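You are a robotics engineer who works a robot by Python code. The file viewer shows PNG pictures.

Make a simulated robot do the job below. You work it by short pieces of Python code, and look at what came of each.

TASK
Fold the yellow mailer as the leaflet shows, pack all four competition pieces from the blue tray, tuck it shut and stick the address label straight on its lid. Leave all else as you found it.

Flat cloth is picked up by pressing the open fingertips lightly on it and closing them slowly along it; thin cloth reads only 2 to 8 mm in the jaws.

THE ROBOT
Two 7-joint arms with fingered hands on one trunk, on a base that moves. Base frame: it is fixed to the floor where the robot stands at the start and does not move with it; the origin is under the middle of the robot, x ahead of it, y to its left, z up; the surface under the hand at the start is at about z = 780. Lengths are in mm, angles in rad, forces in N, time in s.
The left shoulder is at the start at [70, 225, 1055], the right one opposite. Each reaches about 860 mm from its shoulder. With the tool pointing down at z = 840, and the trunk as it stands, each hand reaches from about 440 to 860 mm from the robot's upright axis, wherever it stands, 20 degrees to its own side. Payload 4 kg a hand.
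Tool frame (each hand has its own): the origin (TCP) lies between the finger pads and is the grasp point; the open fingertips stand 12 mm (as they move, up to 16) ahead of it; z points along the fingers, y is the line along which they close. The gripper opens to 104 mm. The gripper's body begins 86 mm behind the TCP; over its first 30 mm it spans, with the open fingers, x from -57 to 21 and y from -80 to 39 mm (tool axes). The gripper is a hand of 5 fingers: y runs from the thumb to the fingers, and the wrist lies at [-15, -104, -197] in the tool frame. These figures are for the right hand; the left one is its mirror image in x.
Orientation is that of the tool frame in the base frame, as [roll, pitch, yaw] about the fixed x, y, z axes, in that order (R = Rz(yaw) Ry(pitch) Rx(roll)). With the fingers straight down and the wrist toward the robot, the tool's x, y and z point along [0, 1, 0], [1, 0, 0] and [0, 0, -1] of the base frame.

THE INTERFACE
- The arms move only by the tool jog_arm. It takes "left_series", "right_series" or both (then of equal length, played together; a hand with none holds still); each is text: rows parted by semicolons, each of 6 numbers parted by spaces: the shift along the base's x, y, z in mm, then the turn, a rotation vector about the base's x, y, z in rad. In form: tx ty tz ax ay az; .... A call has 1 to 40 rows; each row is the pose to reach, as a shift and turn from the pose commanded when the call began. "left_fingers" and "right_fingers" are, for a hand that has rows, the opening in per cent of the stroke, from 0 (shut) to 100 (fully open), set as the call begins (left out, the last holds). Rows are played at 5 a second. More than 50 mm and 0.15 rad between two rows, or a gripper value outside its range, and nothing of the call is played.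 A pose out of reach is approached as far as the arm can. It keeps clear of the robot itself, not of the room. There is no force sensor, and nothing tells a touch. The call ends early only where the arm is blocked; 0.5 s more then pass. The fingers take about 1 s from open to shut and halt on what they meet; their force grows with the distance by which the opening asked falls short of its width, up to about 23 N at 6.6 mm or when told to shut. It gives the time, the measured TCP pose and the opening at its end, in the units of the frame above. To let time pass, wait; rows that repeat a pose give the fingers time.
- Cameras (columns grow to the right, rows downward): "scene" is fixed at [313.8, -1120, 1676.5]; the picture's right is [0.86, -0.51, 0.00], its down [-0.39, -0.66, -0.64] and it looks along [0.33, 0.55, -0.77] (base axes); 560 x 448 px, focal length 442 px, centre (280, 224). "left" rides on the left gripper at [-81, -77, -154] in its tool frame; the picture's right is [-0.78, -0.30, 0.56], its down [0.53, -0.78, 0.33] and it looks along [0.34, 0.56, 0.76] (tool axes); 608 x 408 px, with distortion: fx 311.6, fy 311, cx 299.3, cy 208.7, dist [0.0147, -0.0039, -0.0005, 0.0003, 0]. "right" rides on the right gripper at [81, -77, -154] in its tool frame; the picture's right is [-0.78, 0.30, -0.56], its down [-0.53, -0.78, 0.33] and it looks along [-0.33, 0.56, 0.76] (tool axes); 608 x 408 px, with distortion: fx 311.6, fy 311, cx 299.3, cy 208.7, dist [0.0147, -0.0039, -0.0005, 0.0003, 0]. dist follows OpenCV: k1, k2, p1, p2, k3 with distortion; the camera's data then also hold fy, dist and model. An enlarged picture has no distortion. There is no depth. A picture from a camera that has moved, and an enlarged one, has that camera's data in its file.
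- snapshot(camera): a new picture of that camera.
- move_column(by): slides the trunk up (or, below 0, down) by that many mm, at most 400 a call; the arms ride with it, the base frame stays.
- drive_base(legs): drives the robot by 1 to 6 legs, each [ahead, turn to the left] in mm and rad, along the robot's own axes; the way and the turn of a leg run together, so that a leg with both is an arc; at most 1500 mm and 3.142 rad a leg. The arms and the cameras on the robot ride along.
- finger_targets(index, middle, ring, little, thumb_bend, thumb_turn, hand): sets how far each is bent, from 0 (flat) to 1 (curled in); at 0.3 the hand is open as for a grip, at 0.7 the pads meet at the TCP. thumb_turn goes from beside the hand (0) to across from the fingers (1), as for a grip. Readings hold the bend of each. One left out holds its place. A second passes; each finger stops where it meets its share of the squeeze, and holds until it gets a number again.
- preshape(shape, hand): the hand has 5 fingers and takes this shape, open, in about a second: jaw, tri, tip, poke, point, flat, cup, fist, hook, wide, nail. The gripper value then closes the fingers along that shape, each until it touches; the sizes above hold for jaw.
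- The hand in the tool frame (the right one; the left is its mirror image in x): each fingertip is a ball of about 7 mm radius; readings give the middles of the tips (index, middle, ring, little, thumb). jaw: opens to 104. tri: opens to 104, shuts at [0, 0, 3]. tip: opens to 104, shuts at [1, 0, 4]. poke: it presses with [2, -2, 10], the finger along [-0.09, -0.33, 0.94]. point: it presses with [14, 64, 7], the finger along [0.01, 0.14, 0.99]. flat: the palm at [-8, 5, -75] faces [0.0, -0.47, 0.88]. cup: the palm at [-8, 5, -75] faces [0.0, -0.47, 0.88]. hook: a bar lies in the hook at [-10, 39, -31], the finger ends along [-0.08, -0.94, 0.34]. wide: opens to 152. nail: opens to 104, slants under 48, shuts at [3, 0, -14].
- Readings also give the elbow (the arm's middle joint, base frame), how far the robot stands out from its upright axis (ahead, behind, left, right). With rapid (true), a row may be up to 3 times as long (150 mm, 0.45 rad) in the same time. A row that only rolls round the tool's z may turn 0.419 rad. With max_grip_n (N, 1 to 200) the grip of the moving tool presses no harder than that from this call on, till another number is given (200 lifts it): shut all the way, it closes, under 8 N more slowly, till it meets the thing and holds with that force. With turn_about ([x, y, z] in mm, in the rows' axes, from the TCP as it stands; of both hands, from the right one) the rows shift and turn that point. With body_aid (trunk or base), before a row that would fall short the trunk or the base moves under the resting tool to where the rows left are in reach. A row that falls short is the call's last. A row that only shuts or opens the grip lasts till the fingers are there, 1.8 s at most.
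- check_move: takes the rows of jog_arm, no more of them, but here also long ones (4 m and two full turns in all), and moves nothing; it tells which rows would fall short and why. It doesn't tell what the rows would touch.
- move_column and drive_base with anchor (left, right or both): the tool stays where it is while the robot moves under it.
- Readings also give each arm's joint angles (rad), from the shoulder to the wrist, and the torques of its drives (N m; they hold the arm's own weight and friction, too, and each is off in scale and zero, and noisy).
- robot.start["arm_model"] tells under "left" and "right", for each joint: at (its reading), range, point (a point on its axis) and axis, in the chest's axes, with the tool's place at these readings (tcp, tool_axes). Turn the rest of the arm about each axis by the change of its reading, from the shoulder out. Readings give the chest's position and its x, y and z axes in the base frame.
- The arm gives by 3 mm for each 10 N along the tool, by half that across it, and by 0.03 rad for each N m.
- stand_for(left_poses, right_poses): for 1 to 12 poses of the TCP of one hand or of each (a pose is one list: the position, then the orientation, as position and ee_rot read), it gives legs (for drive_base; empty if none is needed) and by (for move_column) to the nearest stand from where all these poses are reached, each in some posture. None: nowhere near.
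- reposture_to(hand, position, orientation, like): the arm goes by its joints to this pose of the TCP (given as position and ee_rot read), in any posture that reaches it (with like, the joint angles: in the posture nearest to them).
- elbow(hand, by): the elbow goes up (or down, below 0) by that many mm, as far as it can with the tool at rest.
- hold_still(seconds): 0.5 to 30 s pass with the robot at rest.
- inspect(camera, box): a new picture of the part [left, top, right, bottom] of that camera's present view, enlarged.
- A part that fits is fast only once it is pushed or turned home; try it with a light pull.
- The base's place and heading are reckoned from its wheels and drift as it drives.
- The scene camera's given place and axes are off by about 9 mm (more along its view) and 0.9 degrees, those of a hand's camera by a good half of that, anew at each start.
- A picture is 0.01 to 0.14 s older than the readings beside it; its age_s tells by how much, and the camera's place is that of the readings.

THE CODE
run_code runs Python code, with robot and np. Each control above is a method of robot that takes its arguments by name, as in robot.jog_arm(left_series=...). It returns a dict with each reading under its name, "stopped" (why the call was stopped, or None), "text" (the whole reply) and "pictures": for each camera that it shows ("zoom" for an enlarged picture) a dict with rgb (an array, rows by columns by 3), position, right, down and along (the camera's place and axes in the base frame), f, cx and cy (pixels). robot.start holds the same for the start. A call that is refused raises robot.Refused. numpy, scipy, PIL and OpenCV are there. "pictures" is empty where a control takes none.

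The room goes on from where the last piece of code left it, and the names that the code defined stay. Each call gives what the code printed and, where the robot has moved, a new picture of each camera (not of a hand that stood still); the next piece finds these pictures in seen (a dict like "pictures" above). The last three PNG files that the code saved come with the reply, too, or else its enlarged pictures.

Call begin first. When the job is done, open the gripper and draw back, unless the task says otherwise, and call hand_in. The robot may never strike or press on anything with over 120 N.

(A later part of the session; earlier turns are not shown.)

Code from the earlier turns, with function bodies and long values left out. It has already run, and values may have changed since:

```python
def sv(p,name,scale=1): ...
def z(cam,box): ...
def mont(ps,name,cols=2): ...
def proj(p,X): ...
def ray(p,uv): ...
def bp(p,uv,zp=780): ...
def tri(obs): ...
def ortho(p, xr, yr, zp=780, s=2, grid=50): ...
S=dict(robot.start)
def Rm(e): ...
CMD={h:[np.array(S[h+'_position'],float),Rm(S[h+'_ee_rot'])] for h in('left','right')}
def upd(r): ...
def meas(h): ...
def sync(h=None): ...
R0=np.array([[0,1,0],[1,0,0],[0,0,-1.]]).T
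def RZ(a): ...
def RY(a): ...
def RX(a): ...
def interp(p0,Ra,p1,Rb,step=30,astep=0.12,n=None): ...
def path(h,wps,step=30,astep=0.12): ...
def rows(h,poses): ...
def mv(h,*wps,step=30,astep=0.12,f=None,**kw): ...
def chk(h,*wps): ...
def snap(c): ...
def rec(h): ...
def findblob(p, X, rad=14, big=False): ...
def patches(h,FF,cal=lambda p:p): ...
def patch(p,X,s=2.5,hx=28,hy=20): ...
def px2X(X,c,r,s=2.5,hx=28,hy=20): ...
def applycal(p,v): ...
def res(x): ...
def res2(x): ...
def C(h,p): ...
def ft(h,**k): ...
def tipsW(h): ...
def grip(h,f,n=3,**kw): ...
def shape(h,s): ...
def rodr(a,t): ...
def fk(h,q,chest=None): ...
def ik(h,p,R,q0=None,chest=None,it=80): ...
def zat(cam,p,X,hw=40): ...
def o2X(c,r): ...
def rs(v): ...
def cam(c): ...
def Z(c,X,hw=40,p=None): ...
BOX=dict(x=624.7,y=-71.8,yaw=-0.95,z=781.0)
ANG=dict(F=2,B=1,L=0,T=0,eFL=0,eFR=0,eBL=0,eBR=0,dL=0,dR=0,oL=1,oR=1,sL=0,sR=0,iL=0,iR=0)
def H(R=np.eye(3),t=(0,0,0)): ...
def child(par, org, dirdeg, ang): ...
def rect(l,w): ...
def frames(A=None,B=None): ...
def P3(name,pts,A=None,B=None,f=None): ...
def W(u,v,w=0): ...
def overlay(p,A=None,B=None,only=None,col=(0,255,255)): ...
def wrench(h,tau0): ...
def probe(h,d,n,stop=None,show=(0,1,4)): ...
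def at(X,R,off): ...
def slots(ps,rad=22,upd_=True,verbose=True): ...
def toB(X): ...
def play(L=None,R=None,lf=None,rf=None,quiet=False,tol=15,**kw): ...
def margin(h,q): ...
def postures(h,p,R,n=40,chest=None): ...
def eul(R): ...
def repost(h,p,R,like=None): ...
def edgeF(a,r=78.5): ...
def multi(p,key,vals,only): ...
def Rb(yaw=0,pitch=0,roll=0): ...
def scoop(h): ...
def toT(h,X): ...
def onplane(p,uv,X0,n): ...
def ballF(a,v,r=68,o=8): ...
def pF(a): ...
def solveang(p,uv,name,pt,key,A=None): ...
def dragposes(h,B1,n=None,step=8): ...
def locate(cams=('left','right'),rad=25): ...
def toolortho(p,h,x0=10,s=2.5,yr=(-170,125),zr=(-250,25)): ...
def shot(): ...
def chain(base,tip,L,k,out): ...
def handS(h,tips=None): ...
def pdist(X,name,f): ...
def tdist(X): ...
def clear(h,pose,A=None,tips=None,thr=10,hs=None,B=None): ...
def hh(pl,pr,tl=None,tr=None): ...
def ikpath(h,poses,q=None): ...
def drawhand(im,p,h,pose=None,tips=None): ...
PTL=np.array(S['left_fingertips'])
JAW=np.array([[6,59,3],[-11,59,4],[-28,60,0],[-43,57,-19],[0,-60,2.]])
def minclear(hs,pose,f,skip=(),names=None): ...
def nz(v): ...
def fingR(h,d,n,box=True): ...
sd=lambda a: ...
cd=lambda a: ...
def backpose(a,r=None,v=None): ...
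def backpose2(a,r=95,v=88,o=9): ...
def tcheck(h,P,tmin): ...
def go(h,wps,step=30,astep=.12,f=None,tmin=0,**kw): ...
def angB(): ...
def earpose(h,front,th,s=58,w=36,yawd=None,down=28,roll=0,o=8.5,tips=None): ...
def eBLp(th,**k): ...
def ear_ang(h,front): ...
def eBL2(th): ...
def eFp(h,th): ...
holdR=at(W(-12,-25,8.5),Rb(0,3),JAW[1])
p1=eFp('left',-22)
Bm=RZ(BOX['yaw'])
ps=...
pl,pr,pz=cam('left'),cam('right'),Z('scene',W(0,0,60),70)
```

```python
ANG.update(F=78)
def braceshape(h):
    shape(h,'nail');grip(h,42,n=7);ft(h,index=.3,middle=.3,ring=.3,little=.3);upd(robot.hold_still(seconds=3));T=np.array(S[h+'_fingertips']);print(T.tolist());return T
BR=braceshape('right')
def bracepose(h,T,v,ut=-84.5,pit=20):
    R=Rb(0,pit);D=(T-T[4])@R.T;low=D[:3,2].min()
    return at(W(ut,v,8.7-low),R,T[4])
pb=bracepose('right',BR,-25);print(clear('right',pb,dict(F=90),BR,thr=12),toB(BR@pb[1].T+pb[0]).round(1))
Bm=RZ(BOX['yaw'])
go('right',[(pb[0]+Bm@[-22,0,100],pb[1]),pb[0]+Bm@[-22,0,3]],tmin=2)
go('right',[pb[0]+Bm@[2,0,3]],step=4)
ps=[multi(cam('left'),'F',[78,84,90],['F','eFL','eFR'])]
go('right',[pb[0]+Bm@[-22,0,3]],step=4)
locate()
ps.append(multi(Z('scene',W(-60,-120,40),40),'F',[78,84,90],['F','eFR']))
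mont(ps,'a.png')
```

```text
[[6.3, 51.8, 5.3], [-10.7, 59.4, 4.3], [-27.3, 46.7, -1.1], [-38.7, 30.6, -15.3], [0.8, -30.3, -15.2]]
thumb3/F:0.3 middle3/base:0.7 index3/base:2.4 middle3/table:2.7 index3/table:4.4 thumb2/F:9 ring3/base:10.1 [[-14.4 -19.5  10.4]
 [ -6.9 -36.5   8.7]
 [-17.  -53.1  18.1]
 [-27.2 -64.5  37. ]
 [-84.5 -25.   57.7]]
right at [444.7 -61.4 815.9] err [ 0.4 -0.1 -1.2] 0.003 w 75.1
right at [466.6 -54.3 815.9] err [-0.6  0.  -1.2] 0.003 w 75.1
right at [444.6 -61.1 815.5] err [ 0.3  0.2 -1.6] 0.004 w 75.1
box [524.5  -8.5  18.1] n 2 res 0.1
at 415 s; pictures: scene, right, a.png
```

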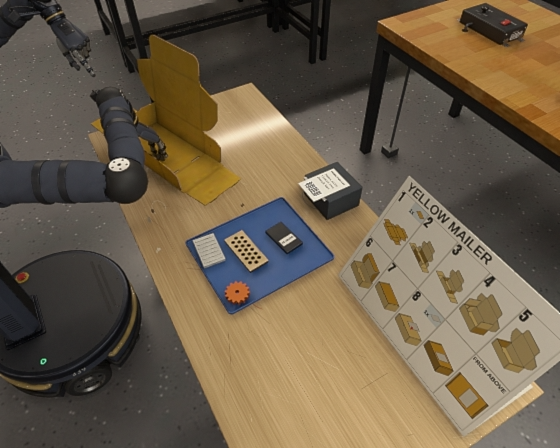

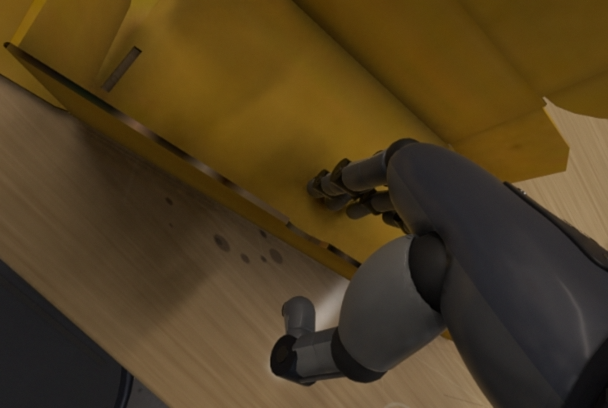

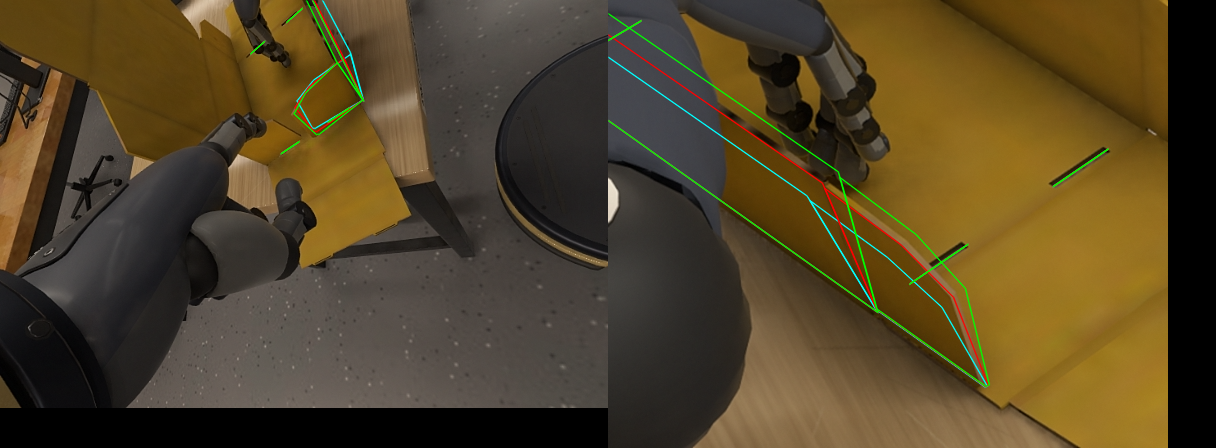

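```python
ANG.update(F=85)
go('right',[CMD['right'][0]+[0,0,130]]);shape('right','jaw')
go('right',[(W(-81,-25,140),Rb())],f=50);go('right',[W(-81,-25,48)],step=15)
grip('right',0,n=6,max_grip_n=16)
B1=dict(x=535,y=-35,yaw=-6)
play(R=dragposes('right',B1));BOX.update(B1)
grip('right',45,n=4,max_grip_n=200);go('right',[CMD['right'][0]+[0,0,100],CMD['right'][0]+[0,-130,130]])
locate()
mont([overlay(cam('left')),overlay(Z('scene',W(0,0,60),80))],'a.png')
```

```text
right at [444.5 -62.8 946. ] err [ 0.2 -1.5 -1.1] 0.004 w 75.1
right at [456.2 -57.6 920.9] err [ 0.8 -0.2 -0.1] 0.007 w 59.9
right at [454.8 -59.  827.7] err [-0.6 -1.6 -1.3] 0.004 w 52.4
right at [453.3 -52.4 828.6] err [ 1.5 -1.  -0.4] 0.001 w 0.0
right at [ 453.2 -181.6  959. ] err [ 1.4 -0.2  0. ] 0.001 w 46.5
box [538.4 -43.1 -11.8] n 5 res 1.6
at 432 s; pictures: scene, right, a.png
```

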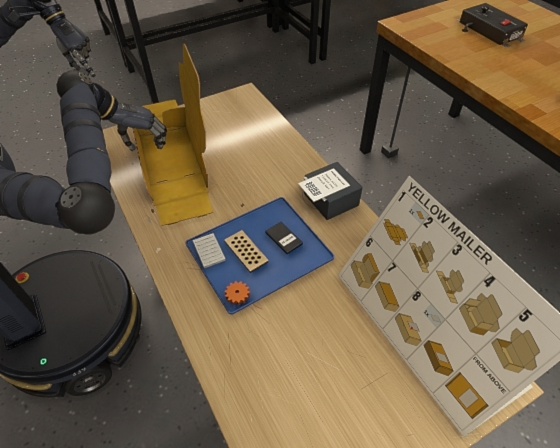

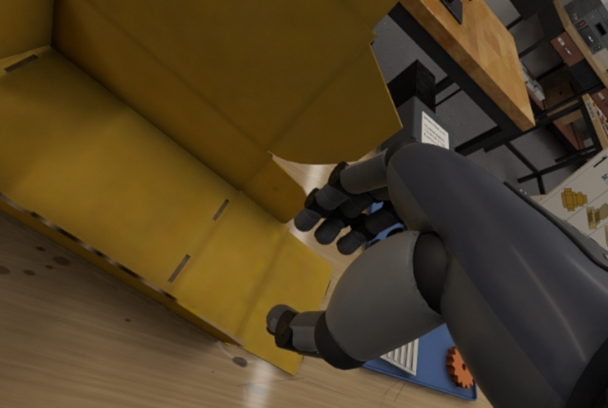

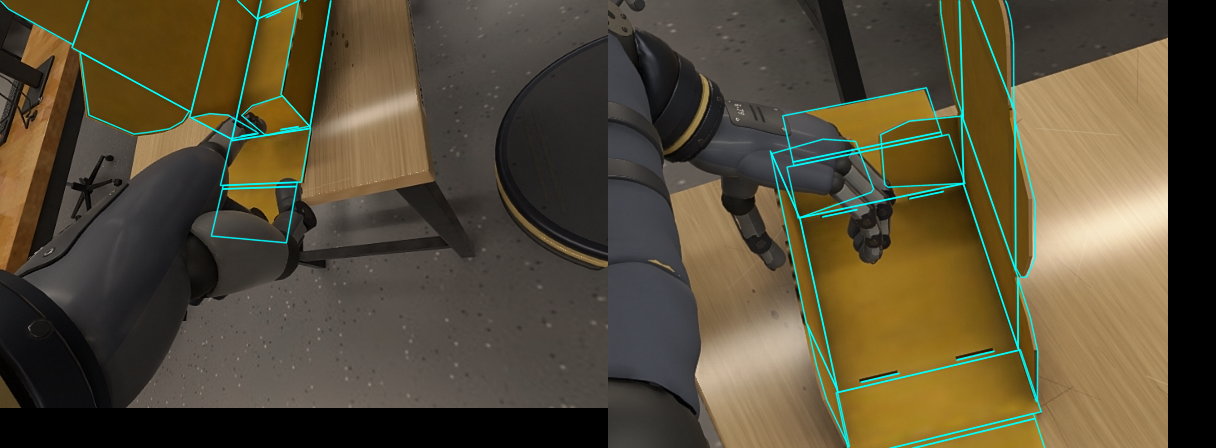

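```python
ANG.update(F=84,B=83)
def pointshape(h):
    shape(h,'point');ft(h,index=0.0);upd(robot.hold_still(seconds=2));return np.array(S[h+'_fingertips'])
go('right',[([470,-330,990],RZ(35)@R0)])
PTR=pointshape('right');print(PTR[0])
go('left',[([440,200,1010],RZ(-20)@R0)],astep=.14)
BL=braceshape('left')
Bm=RZ(BOX['yaw'])
pb=bracepose('left',BL,10,ut=-87);print(clear('left',pb,None,BL,thr=12),toB(BL@pb[1].T+pb[0]).round(1),ikpath('left',[pb]))
def eBp(h,th): return earpose(h,False,th,s=np.interp(th,[0,55,130],[58,48,64]),w=np.interp(th,[0,60],[30,21]),down=np.interp(th,[0,60],[28,40]),yawd=np.interp(th,[0,60,125],[-6,5,22]))
for fn in(eBp,eFp):
  q=None
  for th in[-20,0,30,60,90,130]:
    pose=fn('right',th);o,q=ikpath('right',[pose],q);print(th,o,clear('right',pose,dict(eBR=max(th,0)) if fn==eBp else dict(eFR=max(th,0),eBR=86),PTR,thr=12),hh(pb,pose))
```

```text
right at [ 469.  -330.6  991. ] err [-1.  -0.6  1. ] 0.006 w 46.5
[ 11.6  97.3 -24.5]
left at [ 439.3  197.7 1010.5] err [-0.7 -2.3  0.5] 0.005 w 49.9
[[-6.0, 49.9, 5.0], [10.7, 58.7, 4.0], [27.5, 47.4, -1.1], [38.6, 29.6, -16.6], [-0.9, -30.0, -15.4]]
thumb3/F:-3.2 middle3/base:0.7 middle3/table:2.7 index3/base:2.8 thumb2/F:3.7 index3/table:4.8 ring3/base:9.4 ring3/table:11.4 middle2/base:11.8 [[-18.9   4.9  10.8]
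 [-10.3  21.6   8.7]
 [-19.2  38.4  17.4]
 [-30.6  49.5  38. ]
 [-87.   10.   57.3]] ([(0.0, 0.22)], array([ 1.17399143,  0.23987671, -1.16622063,  1.74804113,  0.944897  ,
       -1.78867102,  1.08274071]))
-20 [(0.0, 0.61)] thumb2/table:11.1 thumb3/table:11.6 index1/index3:193
0 [(0.0, 0.61)] index2/eBR:-3.1 index3/eBR:-2.6 thumb2/iR:11 thumb2/table:11.1 index1/eBR:11.3 thumb3/iR:11.5 thumb3/table:11.6 index1/index3:188
30 [(0.0, 0.74)] index3/eBR:-0.2 index2/eBR:2.9 thumb2/iR:11.5 index1/index3:170
60 [(0.3, 0.91)] index3/eBR:1.8 index2/eBR:7.7 index3/oR:9.9 index2/index3:148
90 [(0.2, 0.71)] index3/eBR:3 index3/oR:10.3 index2/eBR:11 index2/index3:121
130 [(0.0, 0.58)] index3/eBR:3.8 index3/base:10.5 index2/index3:80
-20 [(0.0, 0.26)]  thumb2/index3:164
0 [(0.0, 0.33)] index2/eFR:-1.5 index3/eFR:-1.5 index1/eFR:6.3 index3/oR:10.8 cam/index1:170
30 [(0.0, 0.45)] index3/eFR:0 index2/eFR:4 index3/oR:9.6 index2/index3:163
60 [(0.0, 0.55)] index3/eFR:1.6 index2/eFR:8.6 index3/oR:9.9 index2/index3:142
90 [(0.0, 0.71)] index3/eFR:2.9 index3/oR:10.3 index2/eFR:11.1 index2/index3:117
130 [(0.0, 0.81)] index3/eFR:3.9 index3/base:10.5 middle1/eBR:10.8 index2/eFR:11.5 ring1/eBR:11.9 index2/index3:74
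at 448 s; pictures: scene, right, left
```

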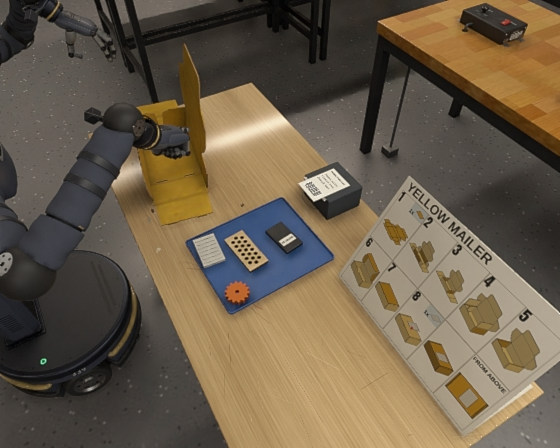

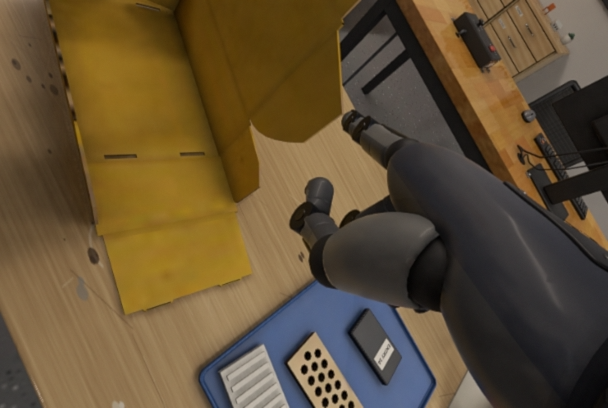

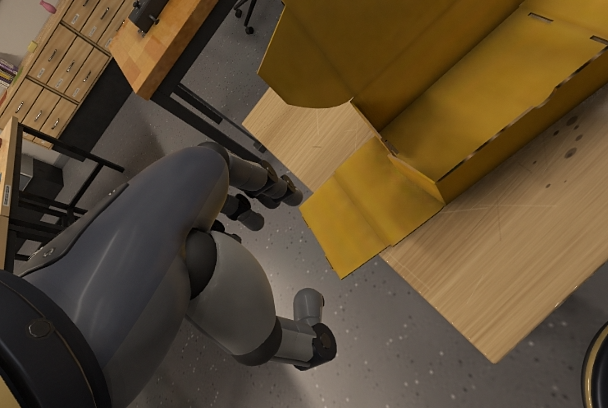

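```python
def earpose(h,front,th,s=58,w=36,yawd=0,down=28,o=8.5):
    g=1 if h=='left' else -1;k=-1 if front else 1
    X=np.array([76*k,117*g,w])+s*np.array([-sd(th)*k,cd(th)*g,0])+o*np.array([cd(th)*k,sd(th)*g,0])
    d=np.array([sd(yawd)*cd(down),-g*cd(yawd)*cd(down),-sd(down)])
    return at(W(*X),fingR(h,d,[0,0,1]),PTL[0] if g>0 else PTR[0])
BL=np.array(S['left_fingertips']);PTR=np.array(S['right_fingertips'])
pb=bracepose('left',BL,10,ut=-92)
go('left',[(pb[0]+Bm@[-10,0,130],pb[1]),pb[0]+Bm@[-10,0,25],pb[0]+[0,0,6]],tmin=2);mv('left',pb[0]+[0,0,-8],step=3)
print(toB(tipsW('left')).round(1))
p1=eBp('right',-24)
go('right',[(p1[0]+Bm@[0,-70,90],p1[1]),p1[0]+Bm@[0,-40,20],p1],tmin=5)
locate(rad=15)
go('right',[eBp('right',t) for t in np.arange(-21,131,3.)],tmin=5)
print(ear_ang('right',False),S['right_fingertips'][0])
ps=[multi(cam('left'),'eBR',[115,125],['eBR','B'])]
go('right',[eBp('right',t) for t in np.arange(124,55,-6.)],tmin=5)
locate(rad=15)
ps+=[multi(cam('right'),'eBR',[75,85,95],['eBR','B']),multi(Z('scene',W(40,-120,40),40),'eBR',[75,85,95],['B','eBR'])]
mont(ps,'a.png',3)
```

```text
left at [472.7 -18.6 819.4] err [-0.3 -0.3 -0.1] 0.004 w 75.3
left at [474.9 -19.8 812.5] err [ 1.9 -1.5  7. ] 0.031 w 75.4
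[[-12.3   4.3  10.5]
 [-14.4  21.   10.1]
 [-10.2  37.6  13.2]
 [ -7.2  52.1  32. ]
 [-90.6   8.8  55.5]]
right at [ 610.8 -322.5  770.9] err [ 0.6 -0.6  0.1] 0.003 w 52.2
box [538.6 -42.8 -11.7] n 5 res 1.3
right at [ 496.9 -258.2  781.1] err [-1.1 -0.6 -1. ] 0.006 w 55.5
right at [ 495.5 -217.7  782.8] err [-0.1 -0.3  0.7] 0.004 w 48.6
124.6 [16.8, 95.0, -23.1]
right at [ 529.2 -295.6  781.3] err [ 0.7  0.4 -0.4] 0.005 w 50.7
box [538.8 -42.7 -12. ] n 4 res 2.1
at 471 s; pictures: scene, right, left, a.png
```

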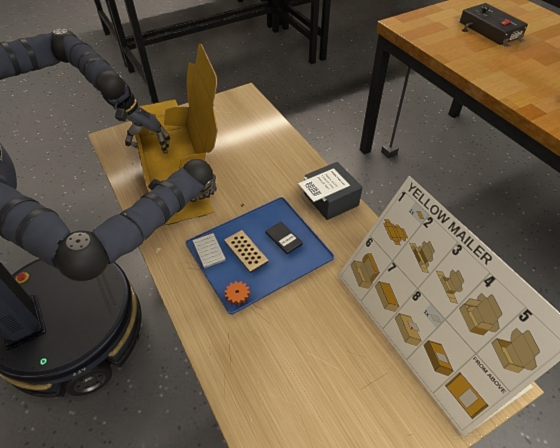

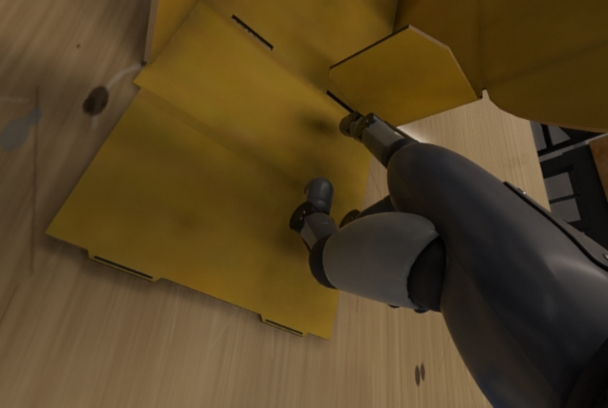

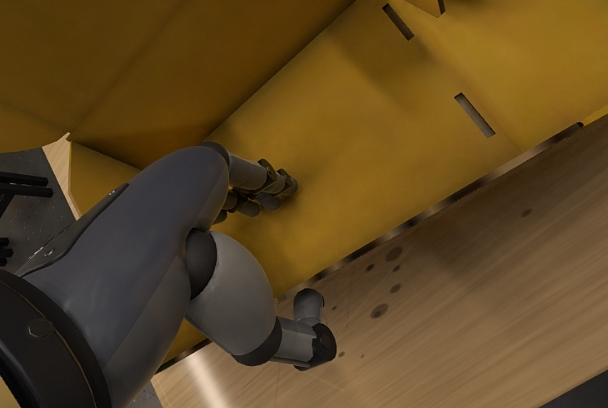

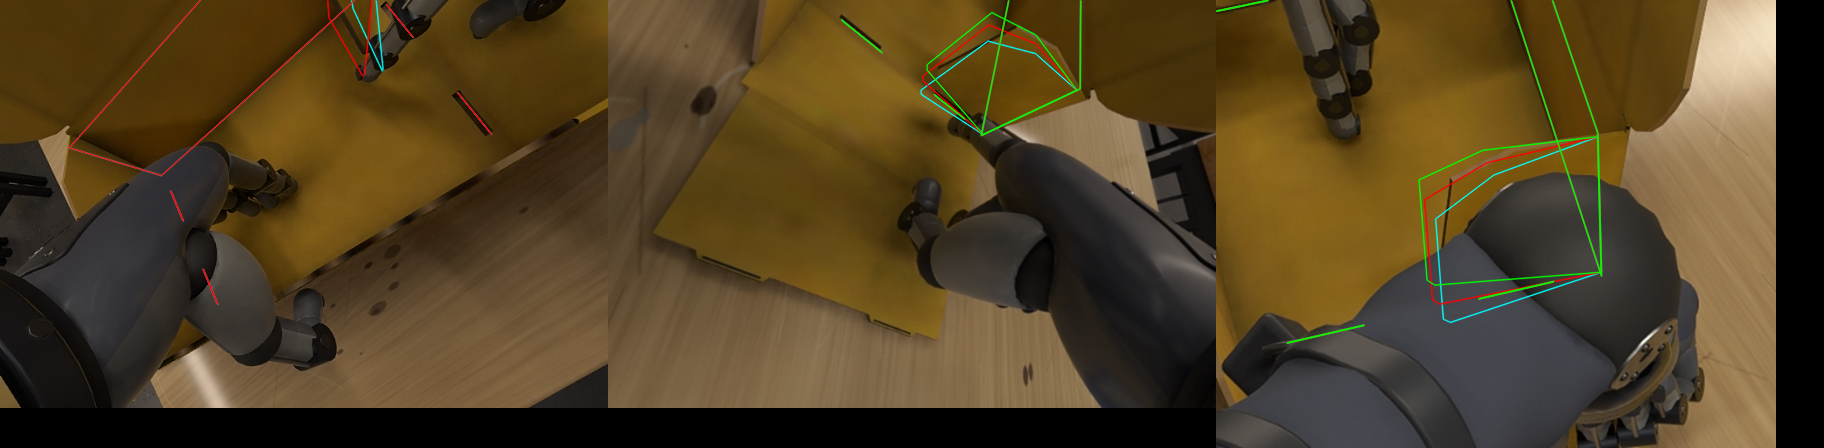

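```python
ANG.update(B=74,eBR=85)
p1=eFp('right',-24)
go('right',[CMD['right'][0]+Bm@[0,-70,20],(p1[0]+Bm@[0,-55,20],p1[1]),p1],tmin=5)
go('right',[eFp('right',t) for t in np.arange(-21,132,3.)],tmin=5)
print(ear_ang('right',True),S['right_fingertips'][0])
ps=[multi(cam('left'),'eFR',[115,125],['eFR','F'])]
go('right',[eFp('right',t) for t in np.arange(124,55,-6.)],tmin=5)
go('right',[CMD['right'][0]+Bm@[0,-40,50]],tmin=5)
locate(rad=15)
ps+=[multi(cam('right'),'eFR',[75,85,95],['eFR','F']),multi(cam('left'),'eFR',[75,85,95],['F','eFR'])]
mont(ps,'a.png',3)
```

```text
right at [ 365.  -275.1  782.2] err [-1.   0.6  0.1] 0.004 w 50.7
right at [ 486.4 -255.9  781.7] err [-0.2 -0.5 -0.4] 0.004 w 44.4
right at [ 503.4 -220.5  781.1] err [-0.8 -0.5 -1. ] 0.005 w 50.1
125.1 [9.2, 95.2, -24.0]
right at [ 445.4 -279.3  781.7] err [ 0.8 -1.  -0.4] 0.008 w 49.9
right at [ 435.9 -317.2  831.9] err [-0.5  0.2 -0.2] 0.008 w 49.9
box [538.2 -41.8 -12.2] n 4 res 1.1
at 490 s; pictures: scene, right, a.png
```

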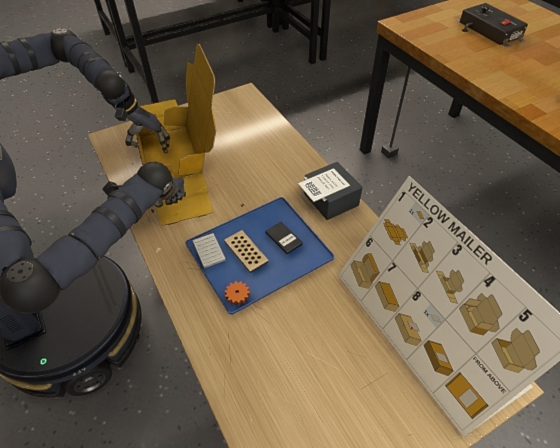

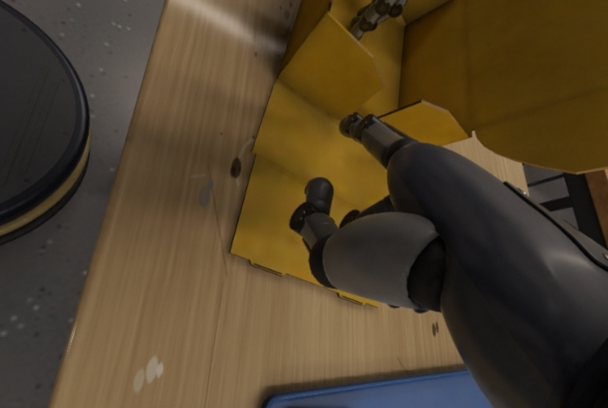

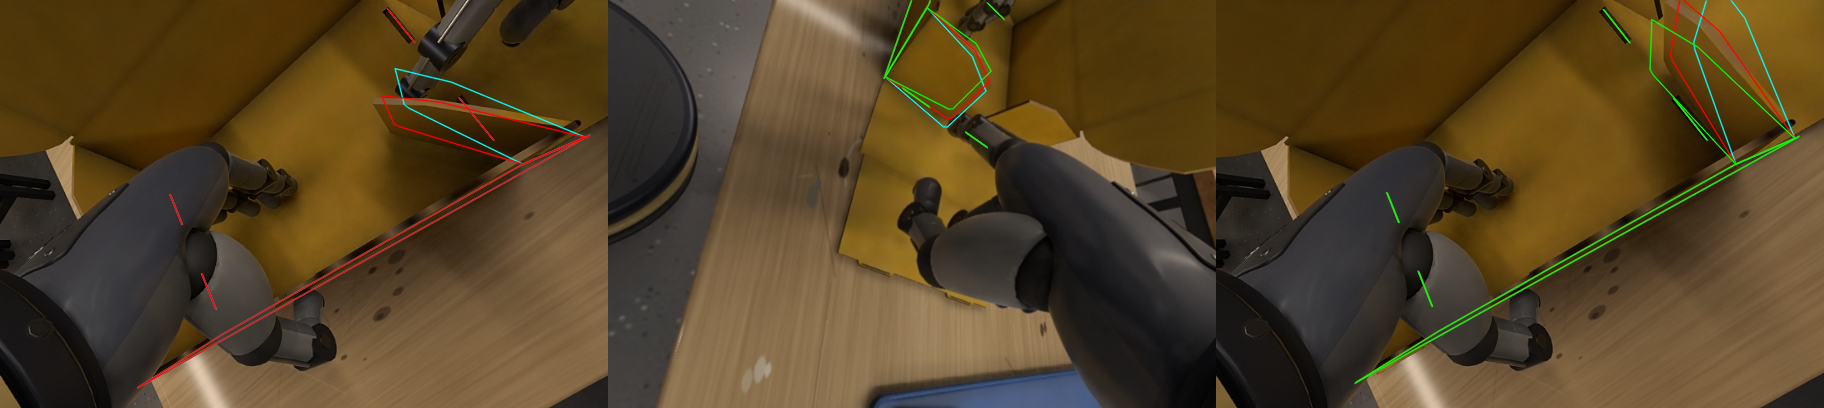

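```python
ANG.update(F=86,eFR=86)
def backR(a,r=66,v=-92):
    N=np.array([-sd(a),0,cd(a)]);e=np.array([cd(a),0,sd(a)])
    return at(W(*(np.array([76,v,0])+e*r-N*8.5)),fingR('right',[-.16,1,-.3],[0,0,1]),PTR[0])
for a,v in[(60,-230),(62,-92),(74,-92),(89,-92)]:
    pose=backR(a,v=v);print(a,ikpath('right',[pose])[0],clear('right',pose,dict(B=max(a,74)),PTR,thr=15))
go('right',[CMD['right'][0]+Bm@[0,-60,10],backR(58,v=-235),backR(62)],tmin=5)
go('right',[backR(a) for a in np.arange(65,90,2.)],tmin=5)
ps=[multi(Z('scene',W(60,-60,100),60),'B',[85,90],['B','L','T','eBR'])]
go('right',[backR(a) for a in np.arange(86,70,-3.)],tmin=5);go('right',[backR(68,v=-235)])
locate(rad=15)
ps+=[multi(Z('scene',W(60,-60,100),60),'B',[85,90],['B','L','T','eBR'])]
mont(ps,'a.png')
```

```text
60 [(0.2, 0.23)] 
62 [(0.0, 0.61)] index2/B:12.4 index1/dR:12.6 index2/L:12.6 index2/dR:12.6 index2/eBR:12.6 index3/B:12.9 index3/L:13.4 index3/dR:14.9
74 [(0.1, 0.61)] index2/B:-1.2 index2/L:-1.2 index1/dR:-1.1 index2/dR:-1.1 index3/B:-0.7 index3/L:-0.5 index2/eBR:0.8 index3/dR:2 index1/B:6
89 [(0.0, 0.6)] index3/B:0.5 index2/B:1.2 index2/L:1.4 index3/L:1.9 index2/dR:2.3 index2/eBR:3.9 index3/dR:4 index1/dR:4.1 index3/eBR:8.2
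right at [ 638.3 -239.7  776.4] err [ 1.9  0.  -0.9] 0.005 w 49.9
right at [ 608.7 -234.1  788.2] err [ 0.5 -0.5 -0.7] 0.002 w 48.4
right at [ 627.8 -239.   783.2] err [ 0.2 -1.2  0.5] 0.002 w 50.0
right at [ 600.  -379.7  781.4] err [-0.4 -1.4  0.3] 0.005 w 50.0
too few slots [[  40.2        -113.9         556.12480982 -160.91265528]]
too few slots [[  40.2        -113.9         556.21201933 -160.93711891]]
at 500 s; pictures: scene, right, a.png
```

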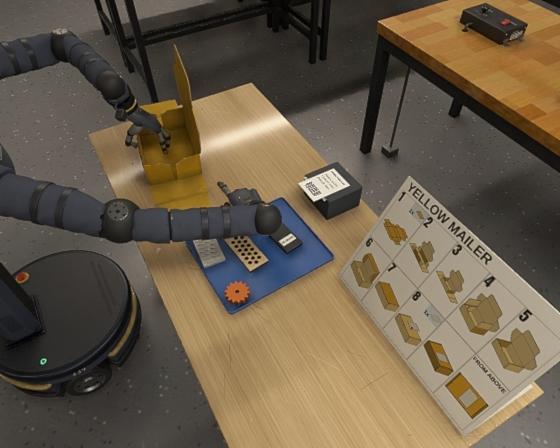

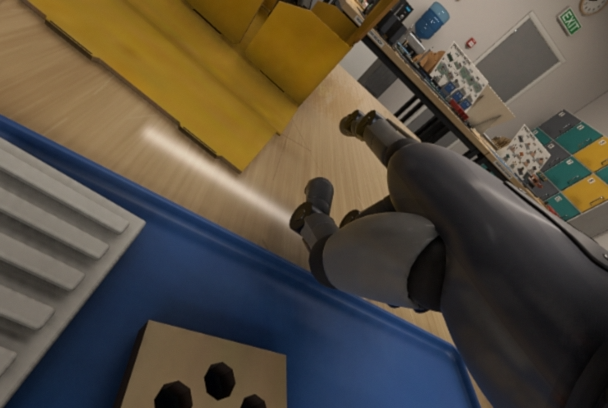

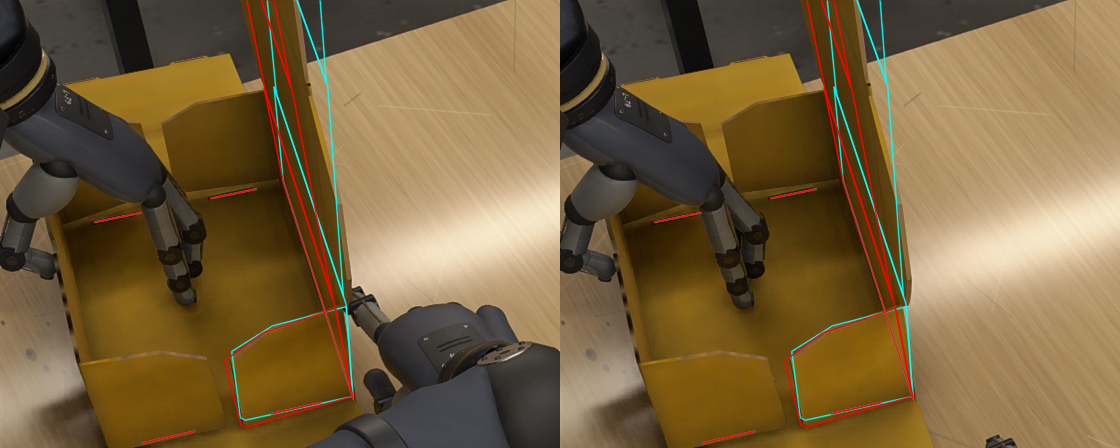

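```python
ANG.update(B=86,L=2.5,F=86)
go('right',[CMD['right'][0]+[-30,0,170],([450,-300,1010],RZ(10)@RY(10)@R0)],astep=.14)
BR=braceshape('right')
mv('left',CMD['left'][0]+[0,0,14],step=5);go('left',[CMD['left'][0]+Bm@[-8,0,110],CMD['left'][0]+Bm@[-30,230,130]],astep=.14)
ft('left',index=0.03,middle=0.03,ring=0.03,little=0.1);upd(robot.hold_still(seconds=2))
locate(rad=15)
BR=np.array(S['right_fingertips']);THL=np.array(S['left_fingertips'][4]);Bm=RZ(BOX['yaw'])
pb=bracepose('right',BR,-45,ut=-89);print(clear('right',pb,None,BR,thr=12))
go('right',[(pb[0]+Bm@[-10,0,130],pb[1]),pb[0]+Bm@[-10,0,25],pb[0]+[0,0,6]],tmin=2);mv('right',pb[0]+[0,0,-9],step=3)
def scoopside(h,a,r=146,o=9,u=0,yawr=None):
    g=1 if h=='left' else -1
    yawr=yawr or np.interp(a,[0,50],[70,85]);pit=np.interp(a,[0,90],[-30,-15])
    return at(W(u,g*(119.5+r*cd(a)+o*sd(a)),r*sd(a)-o*cd(a)),Rb(-g*yawr,pit),S[h+'_fingertips'][4] if 0 else THL*[g,1,1])
q=None
for a,r in[(-1.5,185),(-1.5,146),(15,146),(40,146),(65,144),(90,142)]:
    pose=scoopside('left',a,r);o,q=ikpath('left',[pose],q);print(a,o,q[3].round(2),clear('left',pose,dict(oL=max(a,0)),thr=12),hh(pose,CMD['right']))
pl=cam('left');mont([overlay(pl),overlay(cam('right'))],'a.png')
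```

```text
right at [ 450.  -300.9 1010.1] err [ 0.  -0.9  0.1] 0.012 w 50.4
[[4.5, 51.7, 4.4], [-11.1, 58.5, 3.6], [-27.1, 47.3, -1.5], [-39.1, 32.7, -16.4], [0.1, -31.3, -14.9]]
left at [473.6 -18.6 819.8] err [ 0.6 -0.3  0.3] 0.002 w 75.4
left at [489.9 210.3 950.7] err [-0.9 -2.7  1.2] 0.002 w 75.4
too few slots []
too few slots []
middle3/base:0.7 thumb3/F:0.8 index3/base:1.6 middle3/table:2.7 index3/table:3.6 ring3/base:3.8 ring3/table:5.8 thumb2/F:7.5 middle2/base:11.5
right at [464.9 -71.8 819.6] err [-0.5  0.4  0.5] 0.005 w 74.9
right at [467.9 -72.3 812.3] err [ 2.5 -0.1  8.2] 0.027 w 74.9
-1.5 [(0.0, 0.59)] 0.95  index3/cam:219
-1.5 [(0.0, 0.61)] 1.09 thumb2/iL:-1.7 thumb3/iL:2.7 index3/index1:188
15 [(0.0, 0.63)] 1.11 thumb3/iL:0.8 thumb2/iL:0.9 index3/cam:163
40 [(0.1, 0.61)] 1.15 thumb3/iL:0.8 thumb2/iL:8.2 little3/dL:9.1 little2/dL:9.8 index3/cam:111
65 [(0.1, 0.62)] 1.24 thumb3/iL:0.8 index3/cam:69
90 [(0.1, 0.7)] 1.33 thumb3/iL:0.8 index2/cam:55
at 525 s; pictures: scene, right, left, a.png
```

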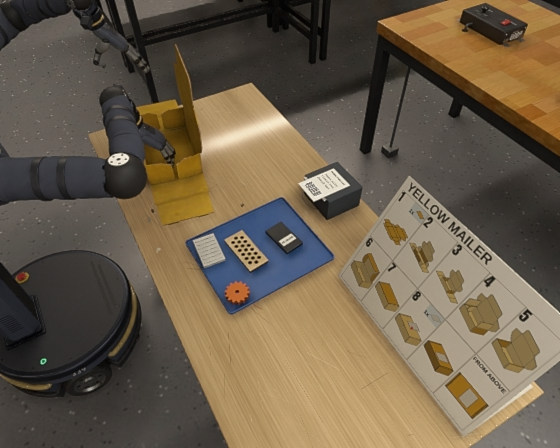

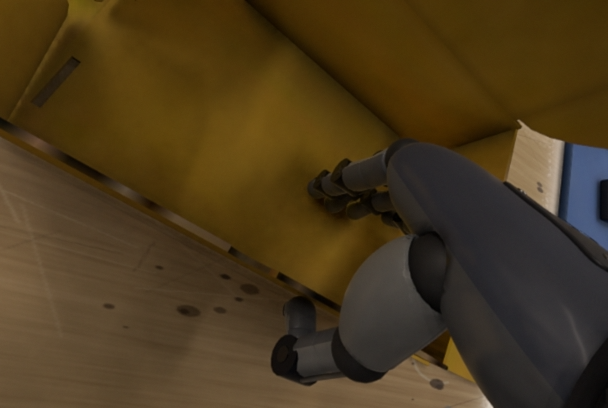

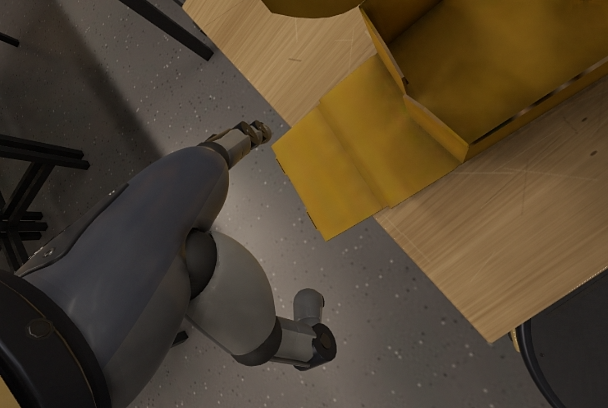

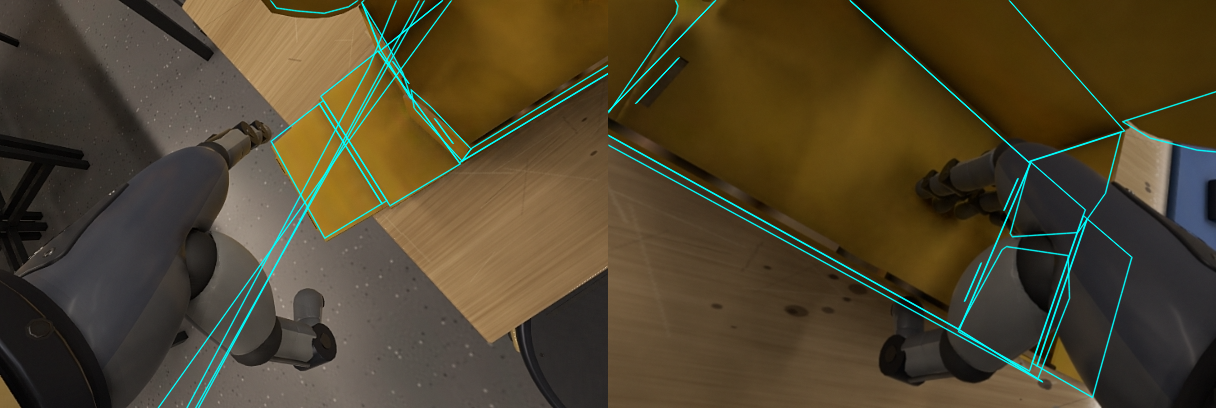

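```python
p1=scoopside('left',-3,190)
go('left',[(p1[0]+[0,20,120],p1[1]),p1],tmin=5,astep=.14)
go('left',[scoopside('left',-2.5,146)],step=12,tmin=5)
go('left',[scoopside('left',a,np.interp(a,[0,50],[146,143])) for a in np.arange(0,51,2.5)],tmin=5)
ps=[overlay(cam('left'),dict(oL=50),only=['oL','iL','eFL','eBL']),overlay(Z('scene',W(0,130,60),50),dict(oL=50),only=['oL','iL','eFL','eBL'])]
mont(ps,'a.png')
```

```text
left at [607.6 225.8 765.9] err [-1.3 -1.   2.2] 0.003 w 109.0
left at [599.1 182.9 767.8] err [-0.6 -1.1  0.5] 0.004 w 109.1
left at [578.8 138.1 882.7] err [-2.2 -0.1  1.2] 0.002 w 110.0
at 535 s; pictures: scene, left, a.png
```

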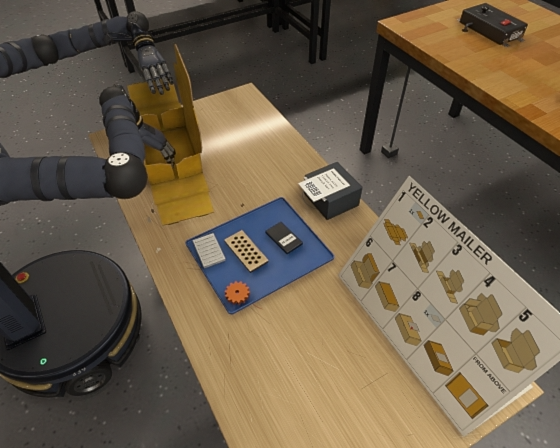

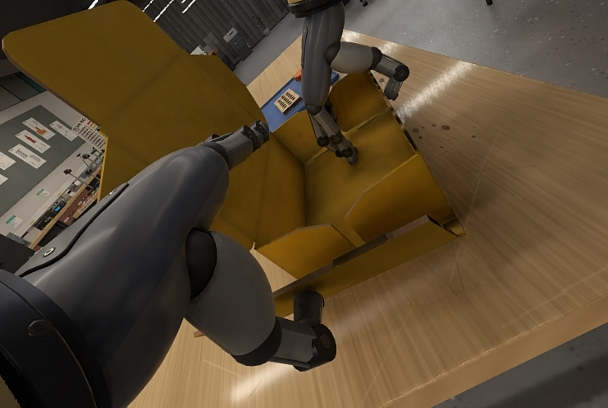

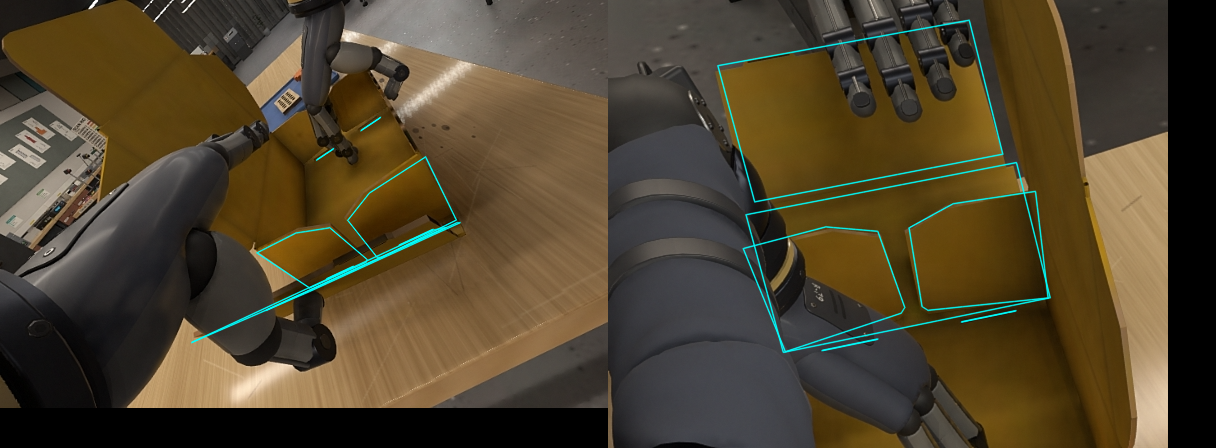

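```python
go('left',[scoopside('left',a,142) for a in np.arange(52.5,98,2.5)],tmin=5)
print(hh(CMD['left'],CMD['right']),S['left_fingertips'][4])
A=dict(oL=88,sL=8,iL=8)
ps=[overlay(cam('left'),A,only=['oL','iL','eFL','eBL']),overlay(Z('scene',W(0,110,80),45),A,only=['oL','iL','eFL','eBL'])]
mont(ps,'a.png')
```

```text
left at [558.1  33.5 916.7] err [-0.1  0.7  0.9] 0.007 w 111.4
index3/wrist:48 [-0.9, -30.0, -15.4]
at 539 s; pictures: scene, left, a.png
```

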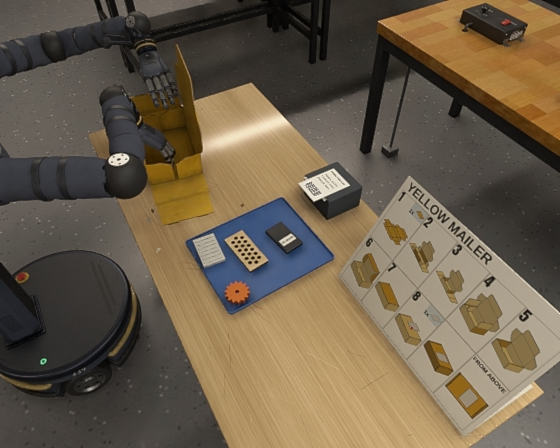

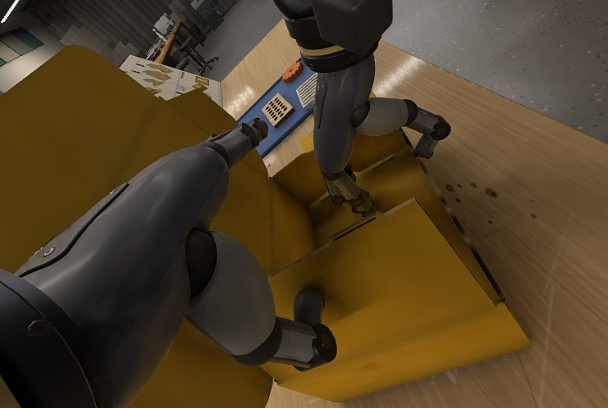

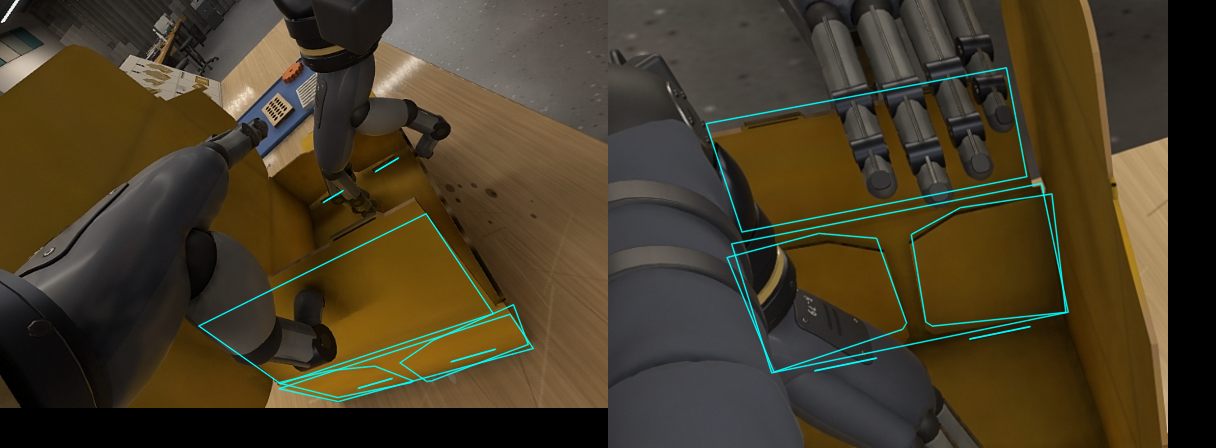

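```python
go('left',[scoopside('left',a,140) for a in np.arange(94,42,-4.)],tmin=5)
go('left',[CMD['left'][0]+Bm@[0,70,10],CMD['left'][0]+Bm@[-10,110,80]])
shape('left','jaw');JT={}
for f in(100,80,65,50,35,20,8,65):
    grip('left',f,n=4);JT[f]=np.array(S['left_fingertips'])
print({f:JT[f][[0,1,4]].tolist() for f in JT})
pz=Z('scene',W(0,140,70),50)
mont([multi(pz,'oL',[50,60,70],['oL','iL']),multi(cam('left'),'oL',[50,60,70],['oL','iL'])],'a.png')
```

```text
left at [583.5 143.  872.3] err [ 0.7  0.1 -0.3] 0.002 w 110.9
left at [596.4 250.5 951.5] err [ 0.1 -2.  -1.1] 0.001 w 110.9
{100: [[-5.7, 58.7, 1.7], [10.5, 58.9, 4.1], [-0.8, -60.5, 1.7]], 80: [[-6.0, 49.3, 4.8], [11.6, 48.4, 4.0], [-0.6, -49.0, 2.8]], 65: [[-6.2, 39.9, 4.2], [11.6, 41.3, 4.7], [-0.5, -42.9, 2.8]], 50: [[-5.7, 32.6, 3.7], [11.3, 32.5, 3.8], [0.0, -33.4, 3.1]], 35: [[-6.9, 25.3, 4.0], [10.7, 25.2, 3.8], [-0.7, -26.8, 2.6]], 20: [[-6.1, 16.8, 4.2], [11.2, 17.6, 4.2], [-0.8, -18.1, 3.6]], 8: [[-6.1, 11.2, 4.7], [10.7, 11.0, 4.3], [0.3, -11.4, 3.3]]}
at 558 s; pictures: scene, left, a.png
```

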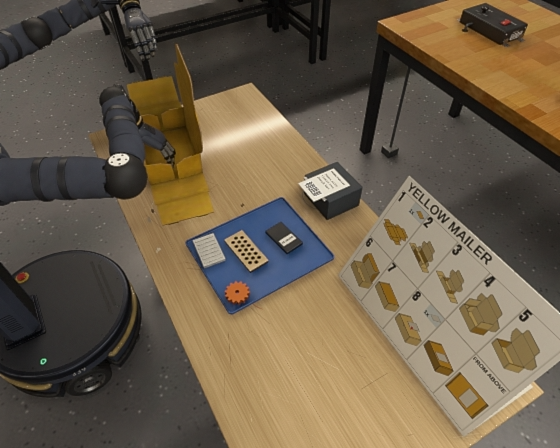

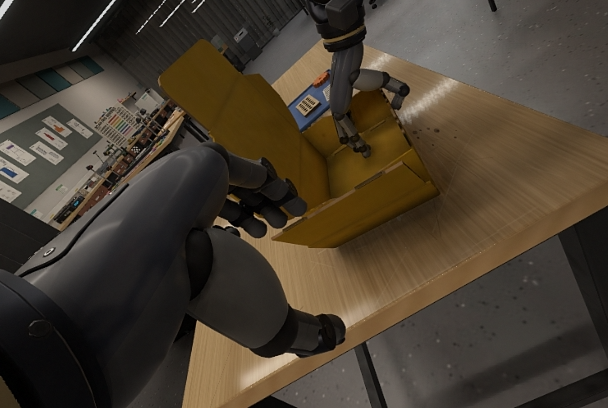

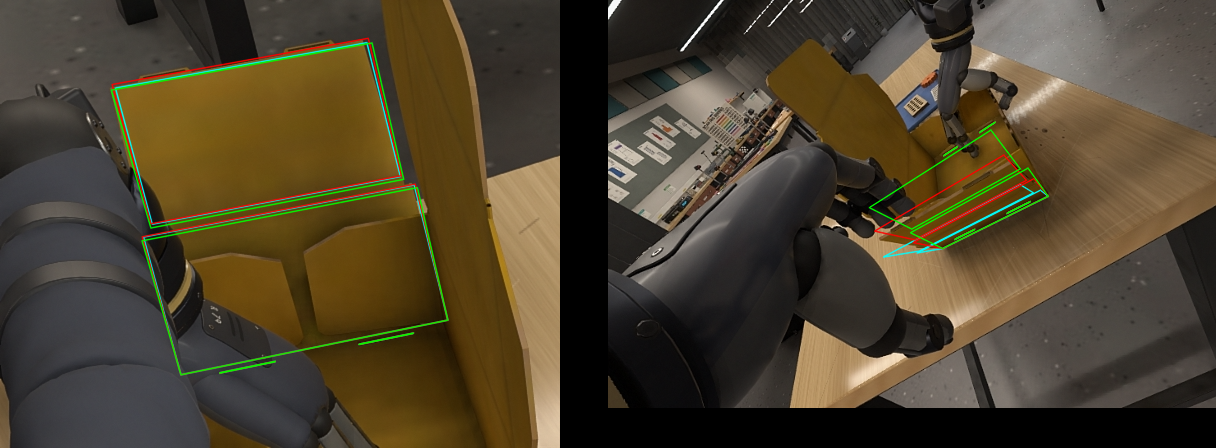

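```python
ANG.update(oL=56)
def jawside(h,Fq,Tq,u=-14):
    # Fq, Tq: middle of finger tips and of thumb tip as (inward from the outer wall, height)
    g=1 if h=='left' else -1;Fq=np.array(Fq,float);Tq=np.array(Tq,float);d=Fq-Tq;gap=np.linalg.norm(d);pit=-np.degrees(np.arctan2(d[1],d[0]))
    m=(Fq+Tq)/2;return at(W(u,g*(119.5-m[0]),m[1]),Rb(-90*g,pit),[0,-.3,3.6]),(gap-15)/1.04
def Fq(phi,r,o=8.3,a=90):
    p=np.array([6*sd(phi/2),78.5+6*cd(phi/2)])+r*np.array([sd(phi),cd(phi)])+o*np.array([-cd(phi),sd(phi)])
    b=a-90;return np.array([p[0]*cd(b)+p[1]*sd(b),-p[0]*sd(b)+p[1]*cd(b)])
D30=83*np.array([cd(30),sd(30)])
def stage1(h,a,phi,r=57,o=8.3): F_=Fq(phi,r,o,a);return jawside(h,F_,F_-D30)[0]
def stage2(h,phi):
    r=np.interp(phi,[90,110,130,150,165,180],[59,56,53,51,51,52]);wt=np.interp(phi,[90,110,130,150,165,180],[49.5,44,39,33,29,27])
    return jawside(h,Fq(phi,r),(-8.5,wt))
def SA(s,a,phi): return {'o'+s:a,'s'+s:phi/2,'i'+s:phi/2}
q=None
for a,phi in[(42,0),(56,0),(75,5),(90,15),(90,50),(90,90)]:
    pose=stage1('left',a,phi);o,q=ikpath('left',[pose],q);print(a,phi,o,clear('left',pose,SA('L',max(a,56),phi),thr=8),hh(pose,CMD['right']))
for phi,k in[(110,50),(130,35),(150,35),(180,8)]:
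    pose,f=stage2('left',phi);o,q=ikpath('left',[pose],q);print(phi,round(f),o,clear('left',pose,SA('L',90,phi),JT[k],thr=8),hh(pose,CMD['right']))
go('left',[stage1('left',40,0)],tmin=5)
go('left',[stage1('left',a,np.interp(a,[56,90],[0,20])) for a in np.arange(44,91,3.)]+[stage1('left',90,p,r=np.interp(p,[20,90],[57,59])) for p in np.arange(24,91,4.)],tmin=5)
print(toB(tipsW('left')).round(1))
A=SA('L',90,88)
mont([overlay(cam('left'),A,only=['oL','iL','sL']),overlay(Z('scene',W(0,90,60),45),A,only=['oL','iL','sL'])],'a.png')
```

```text
42 0 [(0.0, 0.29)]  middle1/cam:197
56 0 [(0.0, 0.35)] ring2/iL:-8.2 ring3/iL:-7.7 middle3/iL:-7.3 middle2/iL:-6.4 index2/iL:-6.1 index3/iL:-5.1 little3/iL:0.8 little2/iL:7.6 index2/cam:168
75 5 [(0.1, 0.45)] middle2/iL:-6.4 middle3/iL:-5.9 ring2/iL:-2.8 ring3/iL:-2.3 index2/iL:0.2 index3/iL:0.7 little3/iL:7.1 index2/cam:120
90 15 [(0.0, 0.55)] middle3/iL:-0.5 middle2/iL:0.1 index3/iL:0.8 ring3/iL:3.3 ring2/iL:4.9 index2/iL:6 index2/cam:81
90 50 [(0.0, 0.63)] middle3/iL:-0.8 index3/iL:-0.1 ring3/iL:4 index1/cam:62
90 90 [(0.0, 0.67)] index3/iL:-0.9 middle3/iL:-0.6 thumb3/eFL:-0.6 ring3/iL:3.2 thumb3/oL:3.8 index1/cam:69
110 57 [(0.0, 0.7)] thumb3/eFL:-7.4 thumb3/oL:-3.1 middle3/iL:-2.6 index3/iL:-2.4 ring3/iL:1.1 thumb2/eFL:2.4 thumb2/oL:6.6 middle2/index1:68
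130 45 [(0.0, 0.7)] thumb3/eFL:-7.9 index3/iL:-4.1 middle3/iL:-4.1 thumb3/oL:-3.6 ring3/iL:-1.8 thumb2/eFL:2 thumb2/oL:6.1 little3/iL:7.5 middle2/index1:69
150 31 [(0.0, 0.69)] thumb3/eFL:-1 index3/iL:1.9 middle3/iL:1.9 thumb3/oL:3.2 ring3/iL:3.4 thumb2/eFL:7.3 middle1/index1:72
180 8 [(0.0, 0.66)] thumb3/eFL:-4.3 thumb3/oL:-0 middle3/iL:0.2 index3/iL:0.4 ring3/iL:1 thumb2/eFL:2 little3/iL:4 thumb3/iL:6 thumb2/oL:6.1 middle1/index1:78
left at [581.6 224.2 849.2] err [-0.2 -1.6  1.1] 0.004 w 68.8
left at [544.2  52.7 857.4] err [-0.2 -0.6  0.7] 0.004 w 70.4
[[-19.3  55.7  92. ]
 [ -3.   55.5  93.8]
 [ 12.7  58.6  97. ]
 [ 27.8  65.4 106.7]
 [-14.6 129.3  52.4]]
at 567 s; pictures: scene, left, a.png
```

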